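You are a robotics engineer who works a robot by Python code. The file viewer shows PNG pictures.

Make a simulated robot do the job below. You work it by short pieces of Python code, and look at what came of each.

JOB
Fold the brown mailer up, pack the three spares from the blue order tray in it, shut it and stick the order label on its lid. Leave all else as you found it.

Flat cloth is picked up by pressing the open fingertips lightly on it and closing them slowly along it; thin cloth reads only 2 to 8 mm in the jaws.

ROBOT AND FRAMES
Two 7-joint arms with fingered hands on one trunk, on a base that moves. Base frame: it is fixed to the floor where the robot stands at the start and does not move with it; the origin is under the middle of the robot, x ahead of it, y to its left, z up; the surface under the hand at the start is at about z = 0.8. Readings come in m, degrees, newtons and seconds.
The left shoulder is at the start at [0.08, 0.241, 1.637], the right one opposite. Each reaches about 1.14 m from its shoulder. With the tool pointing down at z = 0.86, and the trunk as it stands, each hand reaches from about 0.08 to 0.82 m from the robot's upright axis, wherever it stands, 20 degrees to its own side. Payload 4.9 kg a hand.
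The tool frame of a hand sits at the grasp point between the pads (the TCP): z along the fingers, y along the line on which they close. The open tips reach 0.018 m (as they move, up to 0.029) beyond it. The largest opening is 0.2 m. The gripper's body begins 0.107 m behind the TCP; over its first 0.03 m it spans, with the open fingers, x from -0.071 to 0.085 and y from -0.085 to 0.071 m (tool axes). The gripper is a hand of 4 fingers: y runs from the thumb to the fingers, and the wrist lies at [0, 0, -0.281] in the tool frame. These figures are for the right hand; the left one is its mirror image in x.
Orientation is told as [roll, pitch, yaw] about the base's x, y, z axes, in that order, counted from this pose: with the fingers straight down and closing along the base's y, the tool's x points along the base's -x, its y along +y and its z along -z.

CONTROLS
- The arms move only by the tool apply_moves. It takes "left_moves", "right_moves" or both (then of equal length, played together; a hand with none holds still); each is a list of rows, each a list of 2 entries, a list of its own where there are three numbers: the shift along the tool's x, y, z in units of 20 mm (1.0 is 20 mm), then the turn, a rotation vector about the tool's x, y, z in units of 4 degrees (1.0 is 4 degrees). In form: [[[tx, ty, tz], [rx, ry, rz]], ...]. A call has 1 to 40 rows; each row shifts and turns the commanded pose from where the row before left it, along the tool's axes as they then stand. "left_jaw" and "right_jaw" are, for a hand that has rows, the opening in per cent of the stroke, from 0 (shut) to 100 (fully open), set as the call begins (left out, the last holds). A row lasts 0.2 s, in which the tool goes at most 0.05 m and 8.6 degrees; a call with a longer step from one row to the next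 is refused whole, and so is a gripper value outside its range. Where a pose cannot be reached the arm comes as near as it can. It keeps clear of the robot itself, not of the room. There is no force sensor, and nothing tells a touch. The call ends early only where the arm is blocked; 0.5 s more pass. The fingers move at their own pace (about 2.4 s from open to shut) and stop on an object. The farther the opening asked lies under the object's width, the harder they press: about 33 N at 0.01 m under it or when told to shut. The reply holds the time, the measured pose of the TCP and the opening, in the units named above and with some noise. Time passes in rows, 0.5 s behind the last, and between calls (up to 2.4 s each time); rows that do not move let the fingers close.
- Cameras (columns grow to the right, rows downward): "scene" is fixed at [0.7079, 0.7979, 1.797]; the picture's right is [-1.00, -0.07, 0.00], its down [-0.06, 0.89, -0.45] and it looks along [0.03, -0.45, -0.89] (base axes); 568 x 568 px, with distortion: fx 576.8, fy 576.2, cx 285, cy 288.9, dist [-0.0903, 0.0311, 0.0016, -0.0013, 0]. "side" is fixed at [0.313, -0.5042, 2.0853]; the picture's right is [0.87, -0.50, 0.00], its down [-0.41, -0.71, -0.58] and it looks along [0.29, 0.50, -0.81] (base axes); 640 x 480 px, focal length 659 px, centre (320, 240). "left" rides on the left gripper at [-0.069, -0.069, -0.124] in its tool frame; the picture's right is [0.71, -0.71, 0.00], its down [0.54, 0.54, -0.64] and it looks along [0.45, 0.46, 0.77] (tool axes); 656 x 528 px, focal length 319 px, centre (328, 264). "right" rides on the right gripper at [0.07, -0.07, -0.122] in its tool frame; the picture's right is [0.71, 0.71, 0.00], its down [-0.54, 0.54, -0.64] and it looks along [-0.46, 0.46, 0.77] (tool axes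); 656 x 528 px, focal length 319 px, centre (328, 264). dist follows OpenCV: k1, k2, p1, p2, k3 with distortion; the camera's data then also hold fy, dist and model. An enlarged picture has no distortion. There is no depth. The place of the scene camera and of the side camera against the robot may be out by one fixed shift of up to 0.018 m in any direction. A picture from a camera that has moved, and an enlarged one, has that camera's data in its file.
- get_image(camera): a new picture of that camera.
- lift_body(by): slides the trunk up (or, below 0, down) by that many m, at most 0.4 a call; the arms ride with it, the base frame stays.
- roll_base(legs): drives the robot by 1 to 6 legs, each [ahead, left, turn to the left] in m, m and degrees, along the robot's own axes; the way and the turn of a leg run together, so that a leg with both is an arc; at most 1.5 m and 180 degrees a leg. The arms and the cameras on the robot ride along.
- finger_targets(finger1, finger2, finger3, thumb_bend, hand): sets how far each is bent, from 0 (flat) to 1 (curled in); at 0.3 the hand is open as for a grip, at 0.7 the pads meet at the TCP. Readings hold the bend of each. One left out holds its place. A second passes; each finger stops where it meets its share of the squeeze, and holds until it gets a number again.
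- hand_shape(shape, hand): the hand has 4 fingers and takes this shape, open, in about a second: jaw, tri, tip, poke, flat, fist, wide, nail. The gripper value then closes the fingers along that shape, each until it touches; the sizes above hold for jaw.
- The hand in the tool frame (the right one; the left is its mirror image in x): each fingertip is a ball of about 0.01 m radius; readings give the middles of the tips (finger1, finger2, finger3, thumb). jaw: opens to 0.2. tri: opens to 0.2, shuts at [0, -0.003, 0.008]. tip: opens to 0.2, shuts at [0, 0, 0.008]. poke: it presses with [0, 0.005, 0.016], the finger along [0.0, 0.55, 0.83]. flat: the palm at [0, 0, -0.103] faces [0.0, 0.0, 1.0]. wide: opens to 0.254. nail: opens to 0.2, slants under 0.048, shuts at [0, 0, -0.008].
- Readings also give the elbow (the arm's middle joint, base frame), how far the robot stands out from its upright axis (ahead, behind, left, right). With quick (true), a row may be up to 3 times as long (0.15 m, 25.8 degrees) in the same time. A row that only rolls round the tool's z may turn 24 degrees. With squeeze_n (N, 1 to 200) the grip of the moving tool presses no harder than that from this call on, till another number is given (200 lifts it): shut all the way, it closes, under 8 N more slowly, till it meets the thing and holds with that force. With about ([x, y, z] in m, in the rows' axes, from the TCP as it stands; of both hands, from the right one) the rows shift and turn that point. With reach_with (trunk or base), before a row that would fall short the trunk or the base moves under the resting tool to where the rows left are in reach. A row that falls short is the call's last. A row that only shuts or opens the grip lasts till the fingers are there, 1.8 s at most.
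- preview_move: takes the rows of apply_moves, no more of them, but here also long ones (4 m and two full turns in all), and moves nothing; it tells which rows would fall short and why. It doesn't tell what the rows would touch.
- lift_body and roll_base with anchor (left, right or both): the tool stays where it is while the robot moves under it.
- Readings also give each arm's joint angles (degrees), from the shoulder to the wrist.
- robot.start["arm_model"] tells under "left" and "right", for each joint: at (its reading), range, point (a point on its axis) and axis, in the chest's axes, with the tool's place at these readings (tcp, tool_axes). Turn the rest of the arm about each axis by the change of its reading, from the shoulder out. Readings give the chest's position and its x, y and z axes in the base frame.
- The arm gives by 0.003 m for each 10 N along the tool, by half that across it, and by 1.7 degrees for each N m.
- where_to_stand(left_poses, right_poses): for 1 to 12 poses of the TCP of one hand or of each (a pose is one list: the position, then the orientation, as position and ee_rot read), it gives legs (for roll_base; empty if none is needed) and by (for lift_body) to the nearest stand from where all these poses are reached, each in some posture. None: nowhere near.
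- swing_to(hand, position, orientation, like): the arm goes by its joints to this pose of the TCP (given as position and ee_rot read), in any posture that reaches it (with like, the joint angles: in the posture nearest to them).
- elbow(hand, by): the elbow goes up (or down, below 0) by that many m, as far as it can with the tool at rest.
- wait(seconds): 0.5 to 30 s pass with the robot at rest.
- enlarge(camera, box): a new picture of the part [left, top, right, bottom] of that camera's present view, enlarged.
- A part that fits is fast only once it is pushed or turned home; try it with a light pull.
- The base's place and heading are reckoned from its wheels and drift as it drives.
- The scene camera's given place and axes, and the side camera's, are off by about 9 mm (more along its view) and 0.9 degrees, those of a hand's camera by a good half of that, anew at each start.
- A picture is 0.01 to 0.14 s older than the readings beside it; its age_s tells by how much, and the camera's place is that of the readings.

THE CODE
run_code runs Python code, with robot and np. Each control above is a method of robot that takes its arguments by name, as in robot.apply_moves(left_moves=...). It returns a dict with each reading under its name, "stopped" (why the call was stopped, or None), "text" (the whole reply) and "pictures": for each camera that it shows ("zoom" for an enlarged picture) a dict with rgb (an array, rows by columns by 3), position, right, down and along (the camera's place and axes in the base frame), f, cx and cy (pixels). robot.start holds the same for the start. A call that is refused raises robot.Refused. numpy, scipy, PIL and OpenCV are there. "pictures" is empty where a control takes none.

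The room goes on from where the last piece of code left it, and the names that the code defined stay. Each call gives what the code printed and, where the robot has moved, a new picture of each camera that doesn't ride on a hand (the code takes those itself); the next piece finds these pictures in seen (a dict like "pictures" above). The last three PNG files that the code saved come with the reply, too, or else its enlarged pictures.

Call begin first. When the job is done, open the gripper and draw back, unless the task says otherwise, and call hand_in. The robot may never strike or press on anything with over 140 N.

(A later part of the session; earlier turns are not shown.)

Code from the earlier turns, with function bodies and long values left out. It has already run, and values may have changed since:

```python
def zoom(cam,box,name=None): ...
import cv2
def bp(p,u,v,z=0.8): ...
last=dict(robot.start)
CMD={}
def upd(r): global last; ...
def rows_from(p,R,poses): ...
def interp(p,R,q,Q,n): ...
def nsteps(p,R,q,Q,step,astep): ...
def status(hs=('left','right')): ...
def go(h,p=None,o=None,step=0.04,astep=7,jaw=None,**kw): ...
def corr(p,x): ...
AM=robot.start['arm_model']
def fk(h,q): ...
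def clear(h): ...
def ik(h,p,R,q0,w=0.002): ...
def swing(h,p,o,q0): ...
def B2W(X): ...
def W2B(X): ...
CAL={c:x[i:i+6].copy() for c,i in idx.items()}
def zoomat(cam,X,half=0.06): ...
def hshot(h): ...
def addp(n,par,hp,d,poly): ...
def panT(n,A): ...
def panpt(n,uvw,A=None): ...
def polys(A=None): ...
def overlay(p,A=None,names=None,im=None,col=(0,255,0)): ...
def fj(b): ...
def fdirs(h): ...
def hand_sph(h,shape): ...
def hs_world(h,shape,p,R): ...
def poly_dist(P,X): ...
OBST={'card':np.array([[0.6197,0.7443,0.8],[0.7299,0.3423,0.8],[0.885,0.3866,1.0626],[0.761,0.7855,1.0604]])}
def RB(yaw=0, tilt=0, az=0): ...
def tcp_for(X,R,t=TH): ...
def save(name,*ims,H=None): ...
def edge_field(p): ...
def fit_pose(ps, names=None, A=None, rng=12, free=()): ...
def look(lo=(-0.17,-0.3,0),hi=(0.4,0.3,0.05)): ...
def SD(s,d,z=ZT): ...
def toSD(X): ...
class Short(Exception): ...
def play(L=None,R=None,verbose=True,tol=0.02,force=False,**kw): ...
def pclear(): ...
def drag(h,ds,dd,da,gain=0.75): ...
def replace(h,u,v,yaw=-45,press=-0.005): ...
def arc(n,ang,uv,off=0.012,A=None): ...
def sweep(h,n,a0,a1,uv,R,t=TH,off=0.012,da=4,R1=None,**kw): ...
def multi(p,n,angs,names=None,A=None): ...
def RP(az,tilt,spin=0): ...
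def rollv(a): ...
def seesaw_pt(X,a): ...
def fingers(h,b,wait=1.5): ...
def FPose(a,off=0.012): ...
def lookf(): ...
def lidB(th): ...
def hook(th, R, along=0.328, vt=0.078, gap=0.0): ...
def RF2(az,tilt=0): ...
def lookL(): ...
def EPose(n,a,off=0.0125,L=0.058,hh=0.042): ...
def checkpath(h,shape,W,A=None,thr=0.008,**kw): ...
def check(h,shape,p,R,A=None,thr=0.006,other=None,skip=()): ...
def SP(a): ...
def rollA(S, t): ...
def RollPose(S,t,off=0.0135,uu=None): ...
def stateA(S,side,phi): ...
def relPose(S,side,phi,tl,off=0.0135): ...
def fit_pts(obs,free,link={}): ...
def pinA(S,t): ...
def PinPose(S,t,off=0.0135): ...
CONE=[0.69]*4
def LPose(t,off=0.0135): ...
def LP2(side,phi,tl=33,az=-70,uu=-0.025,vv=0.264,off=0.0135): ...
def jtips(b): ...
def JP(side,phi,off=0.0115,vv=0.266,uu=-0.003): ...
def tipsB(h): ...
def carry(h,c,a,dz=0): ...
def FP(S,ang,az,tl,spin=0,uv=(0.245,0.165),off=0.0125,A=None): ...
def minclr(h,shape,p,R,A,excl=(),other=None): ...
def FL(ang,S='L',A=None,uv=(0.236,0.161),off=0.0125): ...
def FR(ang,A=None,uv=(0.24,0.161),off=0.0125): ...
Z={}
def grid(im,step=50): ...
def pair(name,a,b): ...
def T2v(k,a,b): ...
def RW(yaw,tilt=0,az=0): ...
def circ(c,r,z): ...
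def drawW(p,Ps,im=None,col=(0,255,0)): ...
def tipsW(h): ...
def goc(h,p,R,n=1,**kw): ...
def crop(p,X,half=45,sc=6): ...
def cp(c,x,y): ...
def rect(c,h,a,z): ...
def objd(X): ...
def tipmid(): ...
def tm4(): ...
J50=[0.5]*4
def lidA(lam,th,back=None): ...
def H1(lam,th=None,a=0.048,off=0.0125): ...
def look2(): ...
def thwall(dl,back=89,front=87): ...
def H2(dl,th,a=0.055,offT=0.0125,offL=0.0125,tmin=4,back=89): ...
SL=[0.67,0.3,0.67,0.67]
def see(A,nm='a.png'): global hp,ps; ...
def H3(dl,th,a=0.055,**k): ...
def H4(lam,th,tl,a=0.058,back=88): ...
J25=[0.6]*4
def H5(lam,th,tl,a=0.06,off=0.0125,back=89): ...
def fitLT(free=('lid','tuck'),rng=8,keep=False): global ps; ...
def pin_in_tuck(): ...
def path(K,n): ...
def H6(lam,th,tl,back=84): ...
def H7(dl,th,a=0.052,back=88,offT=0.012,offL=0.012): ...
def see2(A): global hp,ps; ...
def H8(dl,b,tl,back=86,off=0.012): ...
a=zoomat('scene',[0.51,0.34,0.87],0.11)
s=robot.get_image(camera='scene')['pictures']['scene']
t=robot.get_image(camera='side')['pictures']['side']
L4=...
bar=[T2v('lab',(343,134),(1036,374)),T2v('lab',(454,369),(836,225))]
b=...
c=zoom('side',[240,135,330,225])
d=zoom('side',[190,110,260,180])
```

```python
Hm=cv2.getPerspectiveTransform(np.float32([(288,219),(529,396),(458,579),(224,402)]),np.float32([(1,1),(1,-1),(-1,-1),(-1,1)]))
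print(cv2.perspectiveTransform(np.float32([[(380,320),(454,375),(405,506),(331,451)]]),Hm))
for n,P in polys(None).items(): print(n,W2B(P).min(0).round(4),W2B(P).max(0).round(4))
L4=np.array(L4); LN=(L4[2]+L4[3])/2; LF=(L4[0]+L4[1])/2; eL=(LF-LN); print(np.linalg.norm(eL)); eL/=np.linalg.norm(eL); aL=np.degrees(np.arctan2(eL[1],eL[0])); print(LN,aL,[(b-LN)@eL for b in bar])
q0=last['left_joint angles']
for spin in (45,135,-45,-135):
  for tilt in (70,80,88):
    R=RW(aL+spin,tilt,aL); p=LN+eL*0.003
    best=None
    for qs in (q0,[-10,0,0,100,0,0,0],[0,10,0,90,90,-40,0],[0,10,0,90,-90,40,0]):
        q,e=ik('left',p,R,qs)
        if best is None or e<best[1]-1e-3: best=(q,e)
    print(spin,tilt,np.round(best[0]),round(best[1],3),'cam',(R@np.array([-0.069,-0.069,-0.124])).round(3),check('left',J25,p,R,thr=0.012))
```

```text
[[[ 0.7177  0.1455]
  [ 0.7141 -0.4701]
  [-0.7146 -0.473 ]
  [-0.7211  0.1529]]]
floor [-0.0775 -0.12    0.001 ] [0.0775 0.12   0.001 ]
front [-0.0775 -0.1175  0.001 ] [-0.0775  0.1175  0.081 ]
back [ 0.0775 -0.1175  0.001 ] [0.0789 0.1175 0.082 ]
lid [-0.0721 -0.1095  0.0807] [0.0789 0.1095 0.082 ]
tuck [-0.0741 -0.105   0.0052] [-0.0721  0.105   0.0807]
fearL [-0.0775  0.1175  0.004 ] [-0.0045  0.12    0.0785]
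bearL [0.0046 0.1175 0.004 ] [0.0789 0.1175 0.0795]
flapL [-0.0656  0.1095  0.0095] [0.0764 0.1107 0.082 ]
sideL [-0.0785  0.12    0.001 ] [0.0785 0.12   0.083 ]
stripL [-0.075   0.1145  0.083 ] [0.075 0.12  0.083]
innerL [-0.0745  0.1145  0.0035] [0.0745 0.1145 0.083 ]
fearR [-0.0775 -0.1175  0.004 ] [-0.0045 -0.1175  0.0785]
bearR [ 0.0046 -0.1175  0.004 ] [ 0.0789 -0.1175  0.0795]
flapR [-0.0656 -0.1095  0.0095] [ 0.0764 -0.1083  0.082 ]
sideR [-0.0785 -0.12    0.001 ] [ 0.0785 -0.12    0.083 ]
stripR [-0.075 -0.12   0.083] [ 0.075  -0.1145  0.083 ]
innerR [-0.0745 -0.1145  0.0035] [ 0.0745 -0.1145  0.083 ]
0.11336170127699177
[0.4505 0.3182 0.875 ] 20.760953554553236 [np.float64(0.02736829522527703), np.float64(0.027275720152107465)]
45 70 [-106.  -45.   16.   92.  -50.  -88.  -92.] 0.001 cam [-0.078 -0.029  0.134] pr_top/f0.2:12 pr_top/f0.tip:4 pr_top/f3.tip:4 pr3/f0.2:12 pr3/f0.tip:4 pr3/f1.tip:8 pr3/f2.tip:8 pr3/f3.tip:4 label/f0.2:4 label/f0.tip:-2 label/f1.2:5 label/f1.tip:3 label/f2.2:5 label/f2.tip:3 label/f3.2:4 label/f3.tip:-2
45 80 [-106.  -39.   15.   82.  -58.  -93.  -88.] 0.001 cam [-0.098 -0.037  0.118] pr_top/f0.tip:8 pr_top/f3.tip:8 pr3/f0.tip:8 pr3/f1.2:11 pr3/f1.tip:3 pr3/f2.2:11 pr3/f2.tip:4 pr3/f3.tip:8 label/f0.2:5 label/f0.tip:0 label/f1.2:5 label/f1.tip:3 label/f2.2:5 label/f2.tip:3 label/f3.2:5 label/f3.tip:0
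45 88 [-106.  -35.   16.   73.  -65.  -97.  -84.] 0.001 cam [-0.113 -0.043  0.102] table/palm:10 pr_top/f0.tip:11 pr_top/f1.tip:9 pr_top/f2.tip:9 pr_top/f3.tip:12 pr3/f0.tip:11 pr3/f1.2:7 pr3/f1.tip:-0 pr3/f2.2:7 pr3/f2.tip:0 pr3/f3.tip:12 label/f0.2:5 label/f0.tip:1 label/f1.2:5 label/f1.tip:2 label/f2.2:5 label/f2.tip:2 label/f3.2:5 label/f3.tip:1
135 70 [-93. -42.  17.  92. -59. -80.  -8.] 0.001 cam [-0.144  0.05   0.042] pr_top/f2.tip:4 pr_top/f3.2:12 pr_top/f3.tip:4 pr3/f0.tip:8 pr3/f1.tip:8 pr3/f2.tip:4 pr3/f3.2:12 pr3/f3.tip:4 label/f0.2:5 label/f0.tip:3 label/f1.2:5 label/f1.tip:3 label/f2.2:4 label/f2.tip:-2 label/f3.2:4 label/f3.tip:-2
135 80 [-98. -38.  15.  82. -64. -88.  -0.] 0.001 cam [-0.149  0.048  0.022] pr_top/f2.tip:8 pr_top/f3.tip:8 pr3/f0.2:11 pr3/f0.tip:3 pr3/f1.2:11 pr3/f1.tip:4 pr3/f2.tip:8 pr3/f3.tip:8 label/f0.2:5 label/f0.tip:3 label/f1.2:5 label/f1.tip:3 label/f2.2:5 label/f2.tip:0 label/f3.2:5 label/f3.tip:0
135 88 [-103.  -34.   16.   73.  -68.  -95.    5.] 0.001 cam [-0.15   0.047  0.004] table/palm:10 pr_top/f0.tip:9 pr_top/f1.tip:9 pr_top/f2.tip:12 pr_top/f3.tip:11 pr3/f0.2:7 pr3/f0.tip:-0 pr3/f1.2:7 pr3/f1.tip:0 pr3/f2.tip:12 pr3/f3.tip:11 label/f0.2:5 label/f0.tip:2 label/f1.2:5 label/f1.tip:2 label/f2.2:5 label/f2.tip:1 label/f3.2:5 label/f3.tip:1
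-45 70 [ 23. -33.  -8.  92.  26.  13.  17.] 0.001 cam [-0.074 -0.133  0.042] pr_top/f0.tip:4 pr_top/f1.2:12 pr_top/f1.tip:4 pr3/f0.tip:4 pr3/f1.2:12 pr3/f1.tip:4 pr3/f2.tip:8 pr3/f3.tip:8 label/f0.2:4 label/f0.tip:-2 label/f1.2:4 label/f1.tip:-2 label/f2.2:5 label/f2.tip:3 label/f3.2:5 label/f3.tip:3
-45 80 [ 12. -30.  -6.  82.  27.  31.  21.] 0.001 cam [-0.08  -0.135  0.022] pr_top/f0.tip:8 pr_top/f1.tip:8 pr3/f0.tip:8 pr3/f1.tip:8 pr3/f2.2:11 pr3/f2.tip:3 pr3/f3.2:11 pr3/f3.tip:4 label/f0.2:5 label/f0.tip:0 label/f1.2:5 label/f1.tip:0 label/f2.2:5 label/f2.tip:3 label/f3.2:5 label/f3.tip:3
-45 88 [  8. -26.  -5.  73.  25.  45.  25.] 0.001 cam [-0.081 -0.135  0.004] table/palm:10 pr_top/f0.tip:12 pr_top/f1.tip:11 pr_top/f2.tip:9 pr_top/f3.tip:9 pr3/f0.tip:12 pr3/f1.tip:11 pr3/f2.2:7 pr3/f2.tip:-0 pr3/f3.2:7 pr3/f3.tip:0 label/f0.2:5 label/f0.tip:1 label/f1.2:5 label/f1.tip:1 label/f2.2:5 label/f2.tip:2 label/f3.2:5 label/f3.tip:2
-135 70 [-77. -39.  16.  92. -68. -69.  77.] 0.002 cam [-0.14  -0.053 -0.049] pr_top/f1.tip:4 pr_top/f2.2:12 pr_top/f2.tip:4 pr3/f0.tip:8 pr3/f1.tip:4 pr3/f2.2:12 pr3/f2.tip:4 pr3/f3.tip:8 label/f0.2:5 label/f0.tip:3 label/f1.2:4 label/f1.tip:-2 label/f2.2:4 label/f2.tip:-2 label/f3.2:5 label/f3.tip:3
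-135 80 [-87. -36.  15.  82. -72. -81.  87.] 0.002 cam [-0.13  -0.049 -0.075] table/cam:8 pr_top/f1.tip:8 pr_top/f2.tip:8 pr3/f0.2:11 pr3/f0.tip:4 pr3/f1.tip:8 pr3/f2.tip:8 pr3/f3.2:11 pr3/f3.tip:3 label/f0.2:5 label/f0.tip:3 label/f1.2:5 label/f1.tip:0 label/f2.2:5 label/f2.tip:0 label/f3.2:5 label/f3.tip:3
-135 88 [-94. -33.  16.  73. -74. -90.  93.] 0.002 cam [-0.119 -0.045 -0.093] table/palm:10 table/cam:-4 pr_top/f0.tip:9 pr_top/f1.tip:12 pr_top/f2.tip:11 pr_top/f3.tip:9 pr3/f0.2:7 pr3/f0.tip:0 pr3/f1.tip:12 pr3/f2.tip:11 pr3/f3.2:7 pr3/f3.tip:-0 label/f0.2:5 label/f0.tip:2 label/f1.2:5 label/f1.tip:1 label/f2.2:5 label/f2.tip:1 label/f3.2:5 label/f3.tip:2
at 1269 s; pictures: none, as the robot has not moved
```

```python
RL=RW(aL-45,85,aL)
W=[(np.array([0.36,0.20,1.03]),RW(aL-100,20,aL)),(np.array([0.40,0.27,1.02]),RW(aL-45,55,aL)),(LN-eL*0.04+[0,0,0.09],RL),(LN-eL*0.04,RL),(LN+eL*0.004,RL)]
checkpath('left',J25,W,other=('right',J50,*CMD['right']))
P=[];p0,R0_=CMD['left']
for p,R in W:
    P+=interp(p0,R0_,p,R,nsteps(p0,R0_,p,R,0.04,7)); p0,R0_=p,R
print(len(P)); print(robot.preview_move(left_moves=rows_from(*CMD['left'],P[:40]))['text'])
q=last['left_joint angles']
for i,(p,R) in enumerate(P):
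    q,e=ik('left',p,R,q)
    if i%4==0 or i==len(P)-1: print(i,np.round(q),round(e,3),fk('left',q)[2][[3,5]].round(2).tolist())
for qs in ([12,-30,-6,82,27,31,21],):
    q,e=ik('left',*W[-1],qs); print(np.round(q),e,fk('left',q)[2].round(2))
```

```text
leg 0 {}
leg 1 {}
leg 2 {}
leg 3 {}
leg 4 {'label/f1.2': 5, 'pr3/f2.tip': 0, 'label/f0.2': 5, 'pr3/f2.2': 7, 'label/f2.tip': 2, 'pr3/f3.tip': 1, 'label/f1.tip': 1, 'label/f2.2': 5, 'label/f3.tip': 2, 'label/f3.2': 5, 'label/f0.tip': 1, 'pr3/f3.2': 8}
29
left hand would fall short: row 26, 27 (row 26: joint 7 at its end (1 is at the shoulder); short by 0.012 m and 1.0 degrees; another posture of the arm reaches the last pose; with reach_with the robot looks for a place from which the rows are in reach)
left fingertips at the last pose, as now bent (base frame): [[0.467, 0.311, 0.884], [0.44, 0.397, 0.949], [0.456, 0.333, 0.86], [0.465, 0.31, 0.86]]
0 [ -39.  -18.    5.  130.    1. -111.   -4.] 0.0 [[0.01, 0.3, 1.18], [0.33, 0.08, 1.3]]
4 [ -33.  -26.    5.  136.   -5. -101.   14.] 0.0 [[-0.05, 0.33, 1.2], [0.3, 0.13, 1.3]]
8 [-26. -32.   3. 138. -12. -92.  33.] 0.0 [[-0.1, 0.33, 1.22], [0.27, 0.17, 1.29]]
12 [-19. -41.   0. 138. -18. -68.  53.] 0.0 [[-0.17, 0.32, 1.25], [0.22, 0.19, 1.26]]
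16 [ -6. -46.  -5. 132. -32. -45.  75.] 0.0 [[-0.21, 0.26, 1.27], [0.19, 0.19, 1.21]]
20 [ 29. -49. -11. 117. -54.  -3.  91.] 0.001 [[-0.19, 0.08, 1.29], [0.16, 0.19, 1.11]]
24 [ 55. -42. -10.  91. -43.  40.  71.] 0.0 [[-0.07, 0.02, 1.26], [0.15, 0.2, 0.96]]
28 [ 61. -33. -15.  76. -41.  43.  66.] 0.0 [[-0.01, 0.05, 1.22], [0.19, 0.22, 0.9]]
[ 10. -28.  -5.  76.  25.  39.  24.] 0.0002301035292828315 [[ 0.08  0.24  1.73]
 [ 0.08  0.24  1.62]
 [ 0.01  0.23  1.5 ]
 [-0.09  0.21  1.2 ]
 [-0.02  0.21  1.08]
 [ 0.19  0.22  0.9 ]
 [ 0.26  0.25  0.89]]
at 1269 s; pictures: scene, side
```

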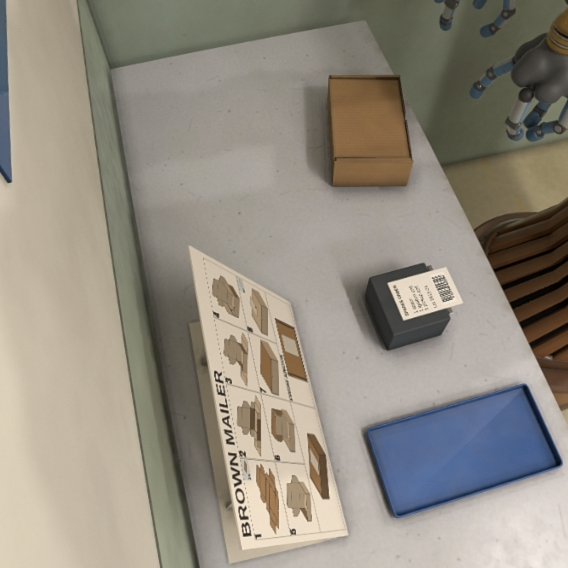

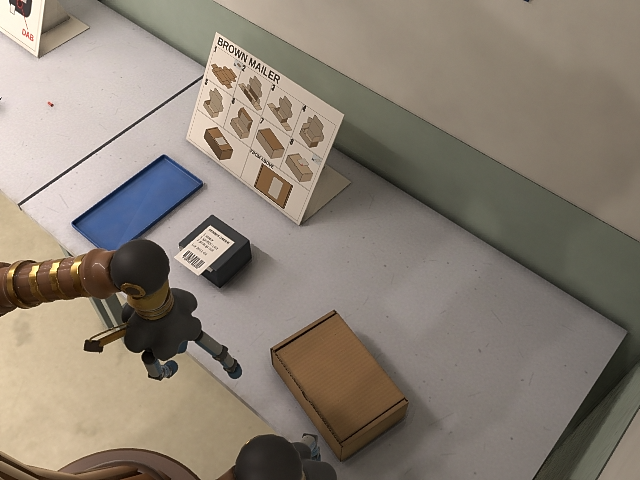

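```python
pre=LN-eL*0.02+np.array([0,0,0.16])
for qs in ([-15,-40,0,110,50,40,0],[-5,-40,0,110,40,30,0],[-25,-40,0,110,70,40,-20]):
    q,e=ik('left',pre,RL,qs); print(np.round(q),round(e,3),fk('left',q)[2][[3,5]].round(2).tolist())
qT,e=ik('left',pre,RL,[-15,-40,0,110,50,40,0])
qA=np.array(last['left_joint angles'])
for t in np.linspace(0,1,11):
    p,R,J=fk('left',qA+(qT-qA)*t); print(round(t,1),p.round(3),R[:,2].round(2),check('left',J50,p,R,thr=0.04,other=('right',J50,*CMD['right'])))
```

```text
[ -5. -42.  -3. 109.  59.  32.  -9.] 0.0 [[-0.19, 0.26, 1.26], [0.17, 0.21, 1.06]]
[  5. -43.  -4. 109.  48.  27.  -1.] 0.0 [[-0.19, 0.21, 1.26], [0.17, 0.21, 1.06]]
[-21. -42.   1. 109.  73.  43. -17.] 0.0 [[-0.17, 0.34, 1.26], [0.17, 0.21, 1.06]]
0.0 [0.337 0.059 1.017] [ 0. -0. -1.] 
0.1 [0.36  0.029 0.995] [ 0.09 -0.18 -0.98] 
0.2 [0.383 0.003 0.985] [ 0.19 -0.35 -0.92] 
0.3 [ 0.408 -0.015  0.985] [ 0.3  -0.48 -0.82] 
0.4 [ 0.434 -0.019  0.993] [ 0.44 -0.56 -0.7 ] 
0.5 [ 0.461 -0.005  1.007] [ 0.59 -0.58 -0.56] 
0.6 [0.485 0.028 1.022] [ 0.74 -0.52 -0.42] 
0.7 [0.499 0.081 1.034] [ 0.87 -0.38 -0.3 ] 
0.8 [0.499 0.15  1.041] [ 0.96 -0.18 -0.2 ] 
0.9 [0.478 0.23  1.041] [ 0.99  0.08 -0.13] 
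1.0 [0.432 0.311 1.035] [ 0.93  0.35 -0.09]
at 1269 s; pictures: none, as the robot has not moved
```

```python
go('left',[0.38,0.18,1.10],RW(-110,15,0))
upd(robot.hand_shape(shape='jaw',hand='left'))
play(L=[CMD['left']]*2,left_jaw=30,squeeze_n=20); upd(robot.wait(seconds=1.5))
print(last['left_fingertips'])
qA=np.array(last['left_joint angles']); qT,e=ik('left',pre,RL,[-21,-42,1,109,73,43,-17])
for t in np.linspace(0,1,6):
    p,R,J=fk('left',qA+(qT-qA)*t); print(round(t,1),p.round(3),R[:,2].round(2),check('left',J50,p,R,thr=0.04,other=('right',J50,*CMD['right'])))
swing('left',pre,RL,qT)
h1=hshot('left'); save('a.png',drawW(h1,[L4]),H=700)
```

```text
left p [0.3816 0.1817 1.0989] rpy [14.0, 4.6, -109.2] err mm [ 1.6  1.7 -1.1] deg [-0.4  0.3  0.2] w 0.0096
left p [0.3814 0.1814 1.0993] rpy [14.0, 4.6, -109.3] err mm [ 1.4  1.4 -0.7] deg [-0.4  0.3  0.1] w 0.0596
[[-0.0393, 0.0002, 0.0072], [0.0008, 0.0385, 0.0081], [0.0402, 0.0007, 0.0075], [-0.0002, -0.0398, 0.0074]]
0.0 [0.378 0.18  1.101] [ 0.26 -0.01 -0.97] 
0.2 [0.431 0.084 1.078] [ 0.45 -0.35 -0.82] 
0.4 [0.467 0.028 1.092] [ 0.62 -0.57 -0.54] 
0.6 [0.498 0.052 1.11 ] [ 0.83 -0.51 -0.24] 
0.8 [0.501 0.159 1.094] [ 0.98 -0.16 -0.08] 
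1.0 [0.432 0.311 1.035] [ 0.93  0.35 -0.09] 
ik [-21. -42.   1. 109.  73.  43. -17.] 0.0
left p [0.4311 0.3116 1.0338] rpy [83.0, -44.9, -64.1] err mm [-0.7  0.5 -1.2] deg [-0.1 -0.1  0.2] w 0.0607
left elbow [-0.1765  0.3336  1.2567] wall clr elbow 1.082 wrist 0.852 q [-20.0, -42.3, 0.4, 109.5, 72.0, 43.0, -16.4]
at 1281 s; pictures: scene, side, a.png
```

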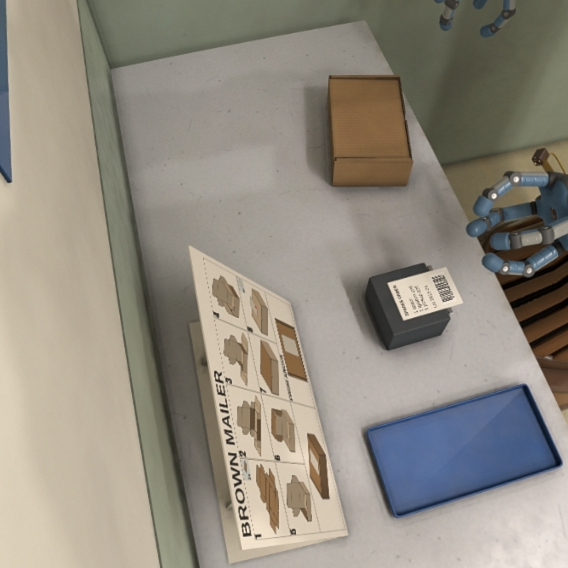

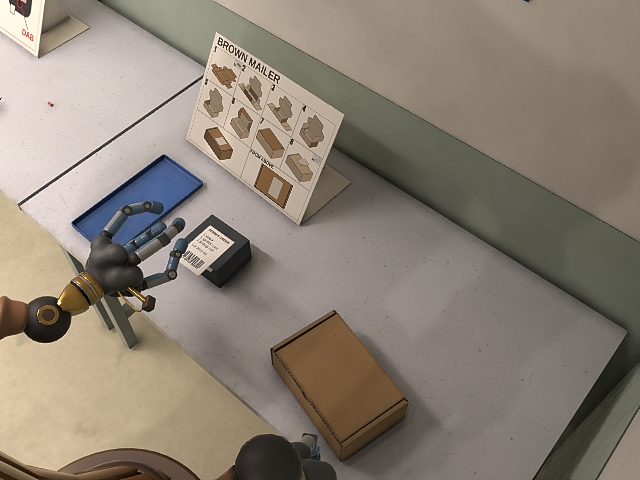

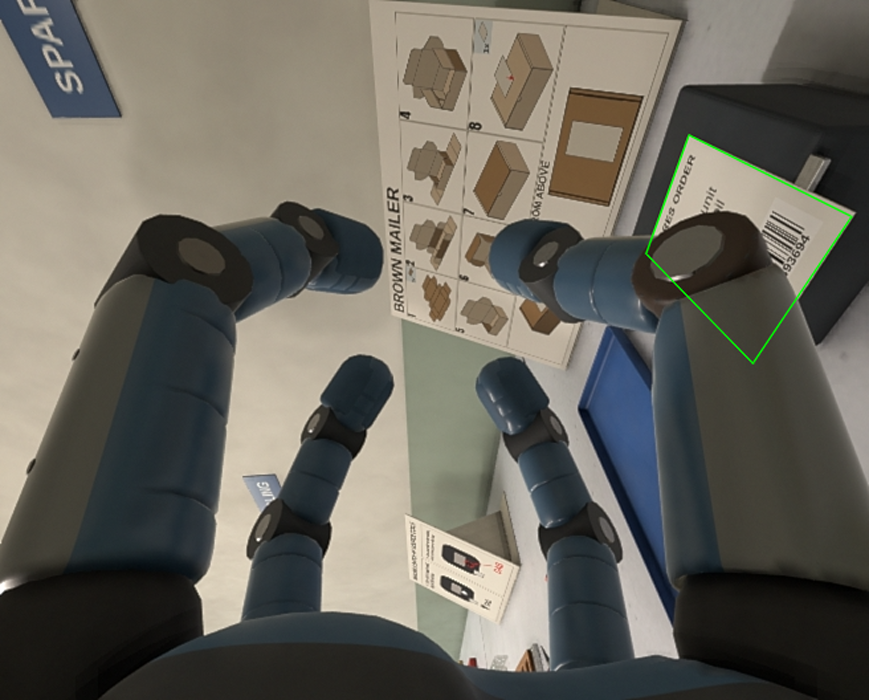

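```python
W=[(LN-eL*0.045+[0,0,0.08],RL),(LN-eL*0.045+[0,0,0.025],RL),(LN-eL*0.04,RL)]
checkpath('left',[0.58]*4,W)
go('left',*W[0]); clear('left')
go('left',*W[1]); h2=hshot('left'); clear('left')
goc('left',*W[2]); h3=hshot('left'); clear('left'); print(tipsW('left'))
save('a.png',drawW(h2,[L4]),h3['rgb'],H=760)
```

```text
leg 0 {}
leg 1 {}
leg 2 {}
left p [0.407  0.3018 0.956 ] rpy [83.2, -45.0, -64.4] err mm [-1.4 -0.4  1. ] deg [-0.1 -0.3  0. ] w 0.0607
left elbow [-0.1475  0.3384  1.2406] wall clr elbow 1.077 wrist 0.852 q [-23.4, -38.6, -1.3, 95.2, 65.3, 51.2, -4.9]
left p [0.4089 0.3017 0.9004] rpy [83.3, -45.0, -64.4] err mm [ 0.5 -0.5  0.4] deg [-0.1 -0.3  0.1] w 0.0607
left elbow [-0.1142  0.3292  1.2201] wall clr elbow 1.057 wrist 0.851 q [-25.6, -33.5, -0.8, 83.6, 62.7, 55.3, 1.7]
left off mm [0.2 0.7 0.8] cmd-p [ 0.6  2.  -0.3]
left elbow [-0.0932  0.3287  1.2105] wall clr elbow 1.050 wrist 0.852 q [-26.1, -30.9, -0.1, 77.9, 61.3, 56.4, 5.0]
[[0.4321 0.2824 0.9031]
 [0.4131 0.3344 0.9016]
 [0.4077 0.3335 0.8473]
 [0.428  0.28   0.8473]]
at 1284 s; pictures: scene, side, a.png
```

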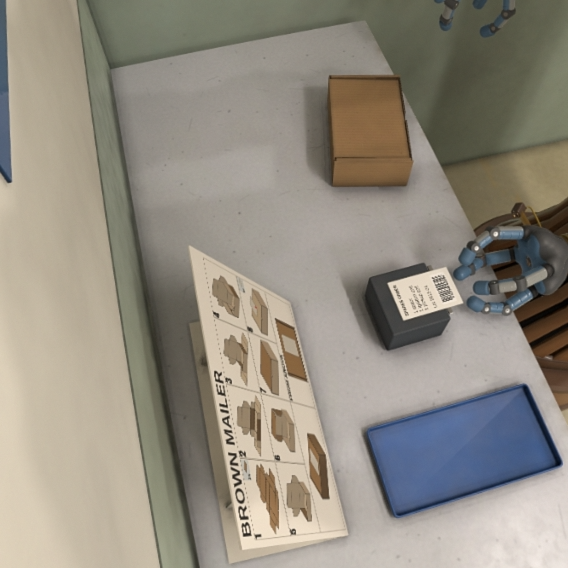

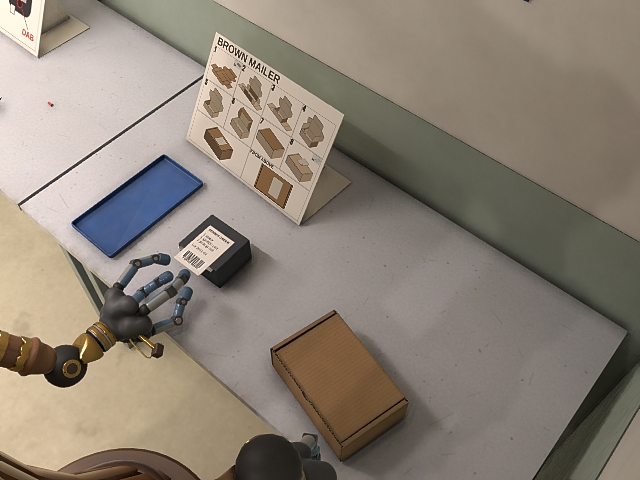

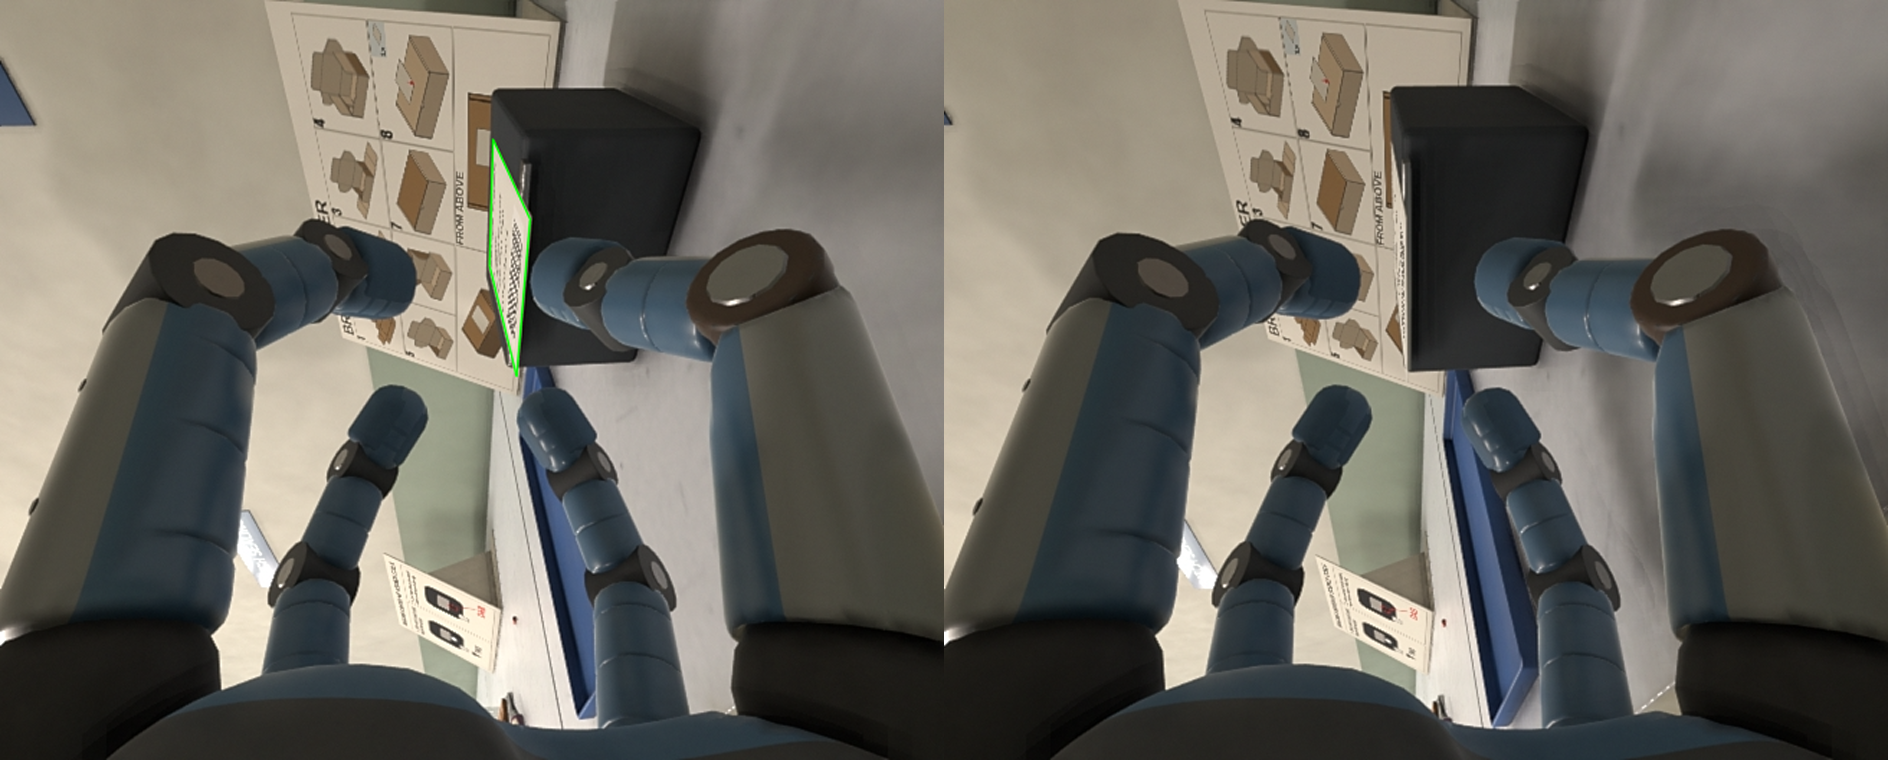

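```python
go('left',LN-eL*0.015+(CMD['left'][0]-(LN-eL*0.04)),RL,step=0.012,jaw=16)
goc('left',LN+eL*0.0035,RL,step=0.008)
h4=hshot('left'); T=tipsW('left'); print(((T-LN)@eL).round(4),(T[:,2]-0.875).round(4),((T-LN)@np.array([-eL[1],eL[0],0])).round(4))
zz=corr(zoom('left',[228,130,428,330]),CAL['left'])
a=zoomat('scene',LN+eL*0.02,0.07); b=zoomat('side',LN+eL*0.02,0.07)
save('a.png',drawW(zz,[L4]),a['rgb'],b['rgb'],H=600)
```

```text
left p [0.4363 0.3141 0.8752] rpy [83.0, -44.9, -64.2] err mm [-0.8 -0.7  0.5] deg [-0.1 -0.1  0.1] w 0.0359
left off mm [ 2.1  0.4 -0.4] cmd-p [ 1.6 -0.3  0.7]
[0.0152 0.0154 0.0117 0.0125] [ 0.017   0.0167 -0.0197 -0.0197] [-0.0186  0.0178  0.0186 -0.0194]
at 1286 s; pictures: scene, side, a.png
```

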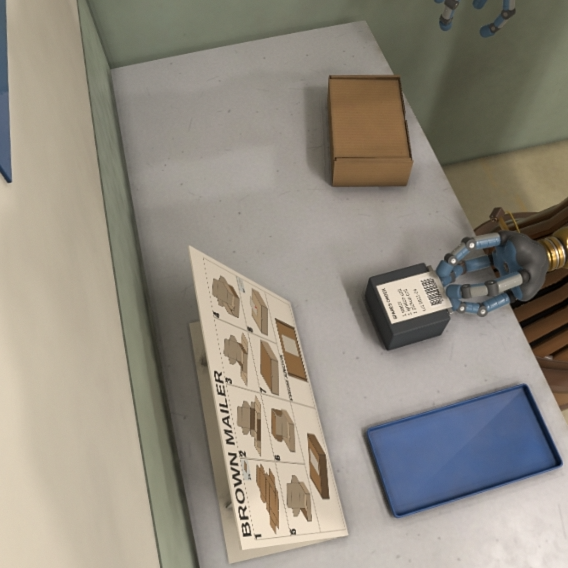

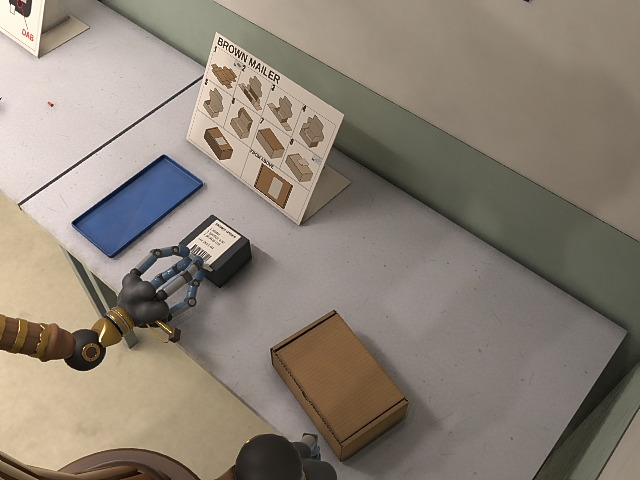

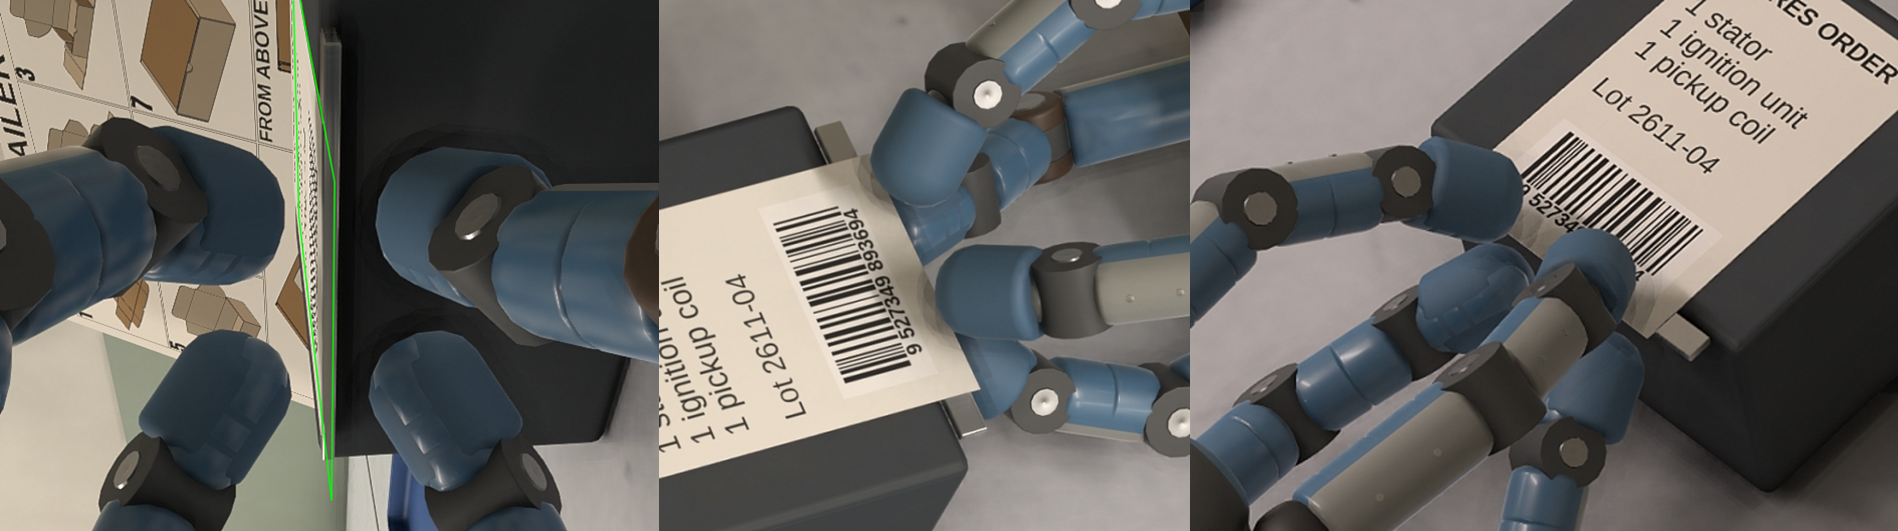

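```python
print(last['chest position'],last['left_joint angles'],last['left_fingertips'])
a=zoomat('scene',[0.51,0.34,0.87],0.11); b=zoomat('side',[0.51,0.34,0.87],0.11)
Z['lab3']=[a,b]
save('a.png',drawW(a,[L4,OBST['pr_top']]),drawW(b,[L4,OBST['pr_top']]),H=700)
zz=corr(zoom('left',[278,190,378,290]),CAL['left'])
save('b.png',hshot('left')['rgb'],zz['rgb'],H=760)
```

```text
[0.0016, -0.0003, 1.6157] [-27.9, -27.9, 4.6, 76.8, 61.4, 52.6, 4.8] [[-0.0257, -0.0001, 0.008], [0.0001, 0.0255, 0.0083], [0.0266, 0.0003, 0.0079], [-0.0001, -0.0266, 0.0085]]
at 1286 s; pictures: a.png, b.png
```

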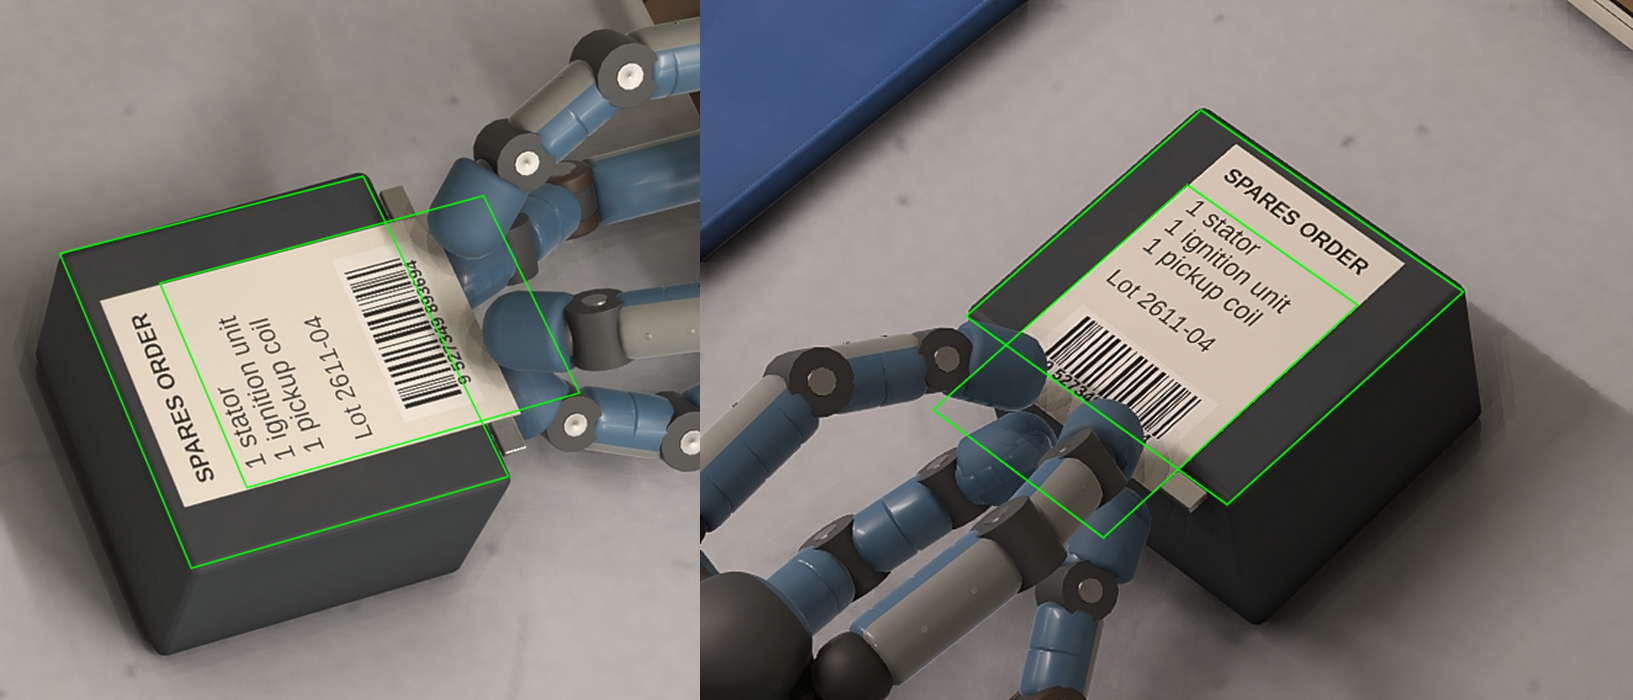

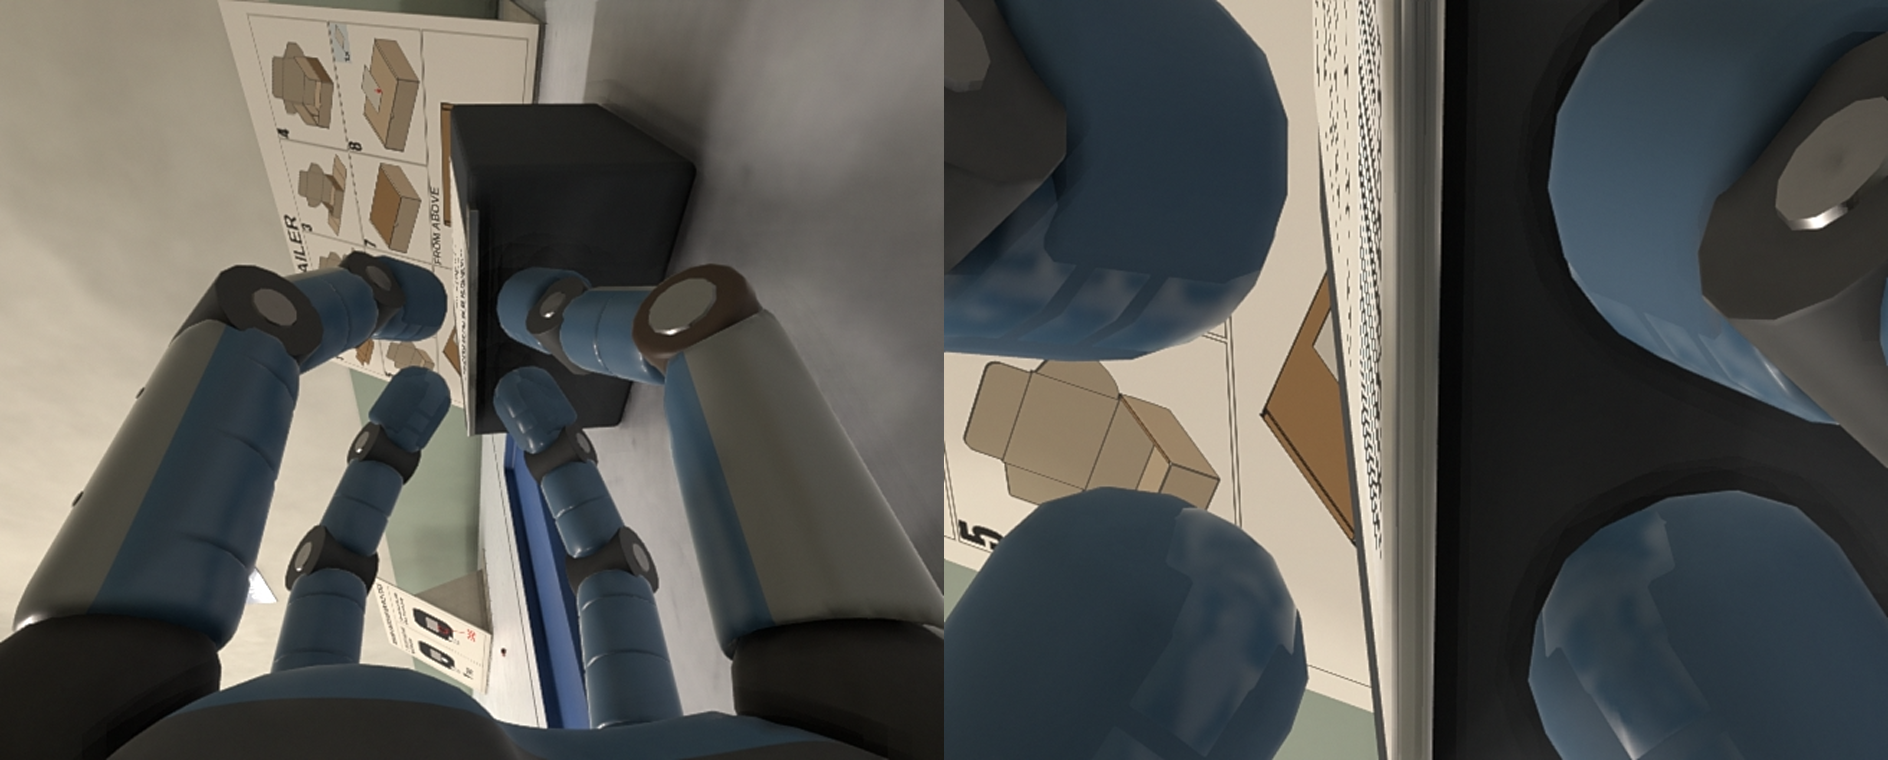

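```python
def labshift(a):
    return [bp(a,u*a['rgb'].shape[1]/700,v*a['rgb'].shape[0]/700,0.875) for u,v in ((100,301),(185,507))]
print([((X-LF)@eL).round(4) for X in labshift(Z['lab3'][0])])
go('left',CMD['left'][0]-eL*0.015,RL,step=0.005)
a=zoomat('scene',[0.51,0.34,0.87],0.11); b=zoomat('side',[0.51,0.34,0.87],0.11)
save('a.png',drawW(a,[L4,OBST['pr_top']]),drawW(b,[L4,OBST['pr_top']]),H=700)
T=tipsW('left'); print(((T-LN)@eL).round(4),(T[:,2]-0.875).round(4))
```

```text
[np.float64(0.0208), np.float64(0.0208)]
left p [0.4399 0.3131 0.8745] rpy [82.9, -45.0, -64.0] err mm [-1.5 -0.7 -1.3] deg [-0.2 -0.1  0.2] w 0.0314
[-0.0021 -0.0019 -0.0056 -0.0048] [ 0.0169  0.0166 -0.0198 -0.0198]
at 1287 s; pictures: scene, side, a.png
```

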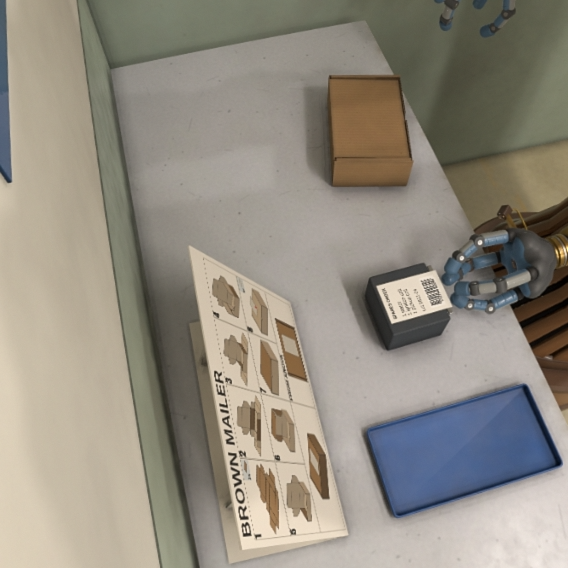

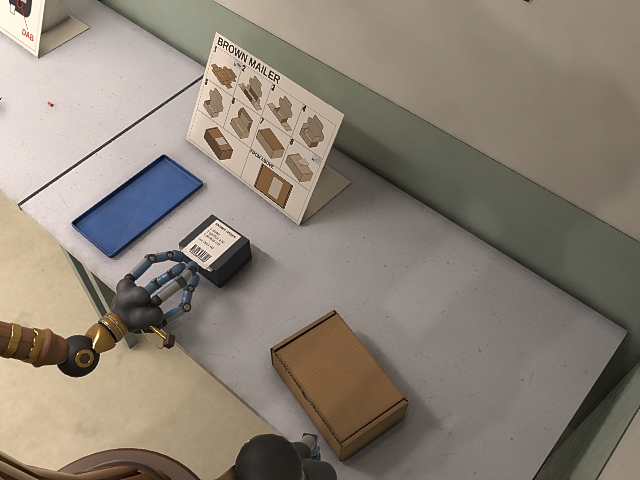

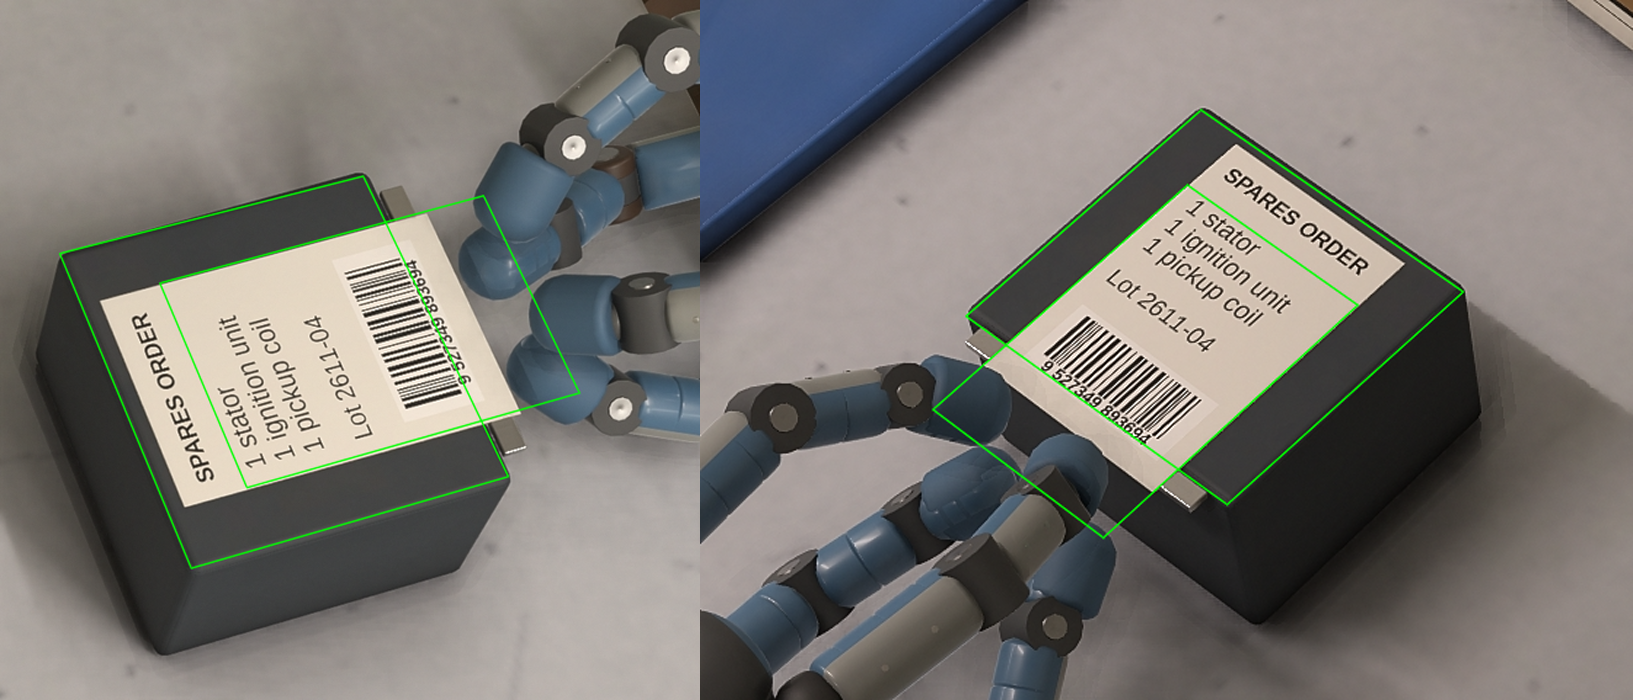

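```python
go('left',LN-eL*0.05,RL,step=0.02,jaw=35)
RRl=RW(aL+45,0,0)
XR=LN+eL*0.085
W=[(np.array([0.50,-0.10,1.06]),RW(0,0,0)),(XR+[0,-0.08,0.15],RRl),(XR+[0,0,0.06],RRl),(XR+[0,0,0.03],RRl)]
checkpath('right',[0.66]*4,W,other=('left',[0.56]*4,*CMD['left']),thr=0.02)
P=[];p0,R0_=CMD['right']
for p,R in W:
    P+=interp(p0,R0_,p,R,nsteps(p0,R0_,p,R,0.04,7)); p0,R0_=p,R
print(len(P)); print(robot.preview_move(right_moves=rows_from(*CMD['right'],P[:40]))['text'])
q=last['right_joint angles']
for i,(p,R) in enumerate(P):
    q,e=ik('right',p,R,q)
    if i%4==0 or i==len(P)-1: print(i,np.round(q),round(e,3),fk('right',q)[2][[3,5]].round(2).tolist())
```

```text
left p [0.4027 0.3013 0.8735] rpy [82.9, -45.0, -64.0] err mm [-1.1  0.9 -1.5] deg [-0.2 -0.1  0.2] w 0.0694
leg 0 {}
leg 1 {}
leg 2 {}
leg 3 {'label/f1.2': 6, 'pr_top/f1.2': 8, 'label/f0.2': 6, 'label/f1.tip': -1, 'pr_top/f0.2': 8, 'pr_top/f2.2': 8, 'pr_top/f2.tip': 2, 'pr_top/f3.tip': 2, 'label/f2.2': 6, 'pr_top/f0.tip': 2, 'pr_top/f1.tip': 2, 'pr_top/f3.2': 8, 'label/f0.tip': -1, 'label/f3.2': 6, 'label/f2.tip': -1, 'label/f3.tip': -1}
21
right hand would fall short: row 6, 7 (row 6: joint 1, 6 at its end (1 is at the shoulder); short by 0.029 m and 6.0 degrees; another posture of the arm reaches the last pose; with reach_with the robot looks for a place from which the rows are in reach)
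right fingertips at the last pose, as now bent (base frame): [[0.505, 0.293, 0.898], [0.475, 0.372, 0.898], [0.555, 0.403, 0.897], [0.585, 0.323, 0.898]]
0 [ -27.  -17.   22.  127.    7. -103.  -49.] 0.0 [[-0.0, -0.3, 1.18], [0.39, -0.25, 1.29]]
4 [-106.  -15.   81.  119.   16. -114.  -50.] 0.355 [[0.14, -0.34, 1.18], [0.48, -0.13, 1.33]]
8 [ -90.   25.   76.  107.  -26. -111. -104.] 0.0 [[0.11, -0.05, 1.21], [0.51, 0.01, 1.33]]
12 [ -84.   33.   62.   89.  -29. -104. -118.] 0.0 [[0.14, 0.01, 1.25], [0.52, 0.16, 1.32]]
16 [ -76.   42.   52.   63.  -32.  -92. -125.] 0.0 [[0.18, 0.06, 1.3], [0.53, 0.29, 1.28]]
20 [ -60.   53.   47.   19.  -39.  -67. -111.] 0.002 [[0.29, 0.07, 1.37], [0.53, 0.35, 1.19]]
at 1288 s; pictures: scene, side
```

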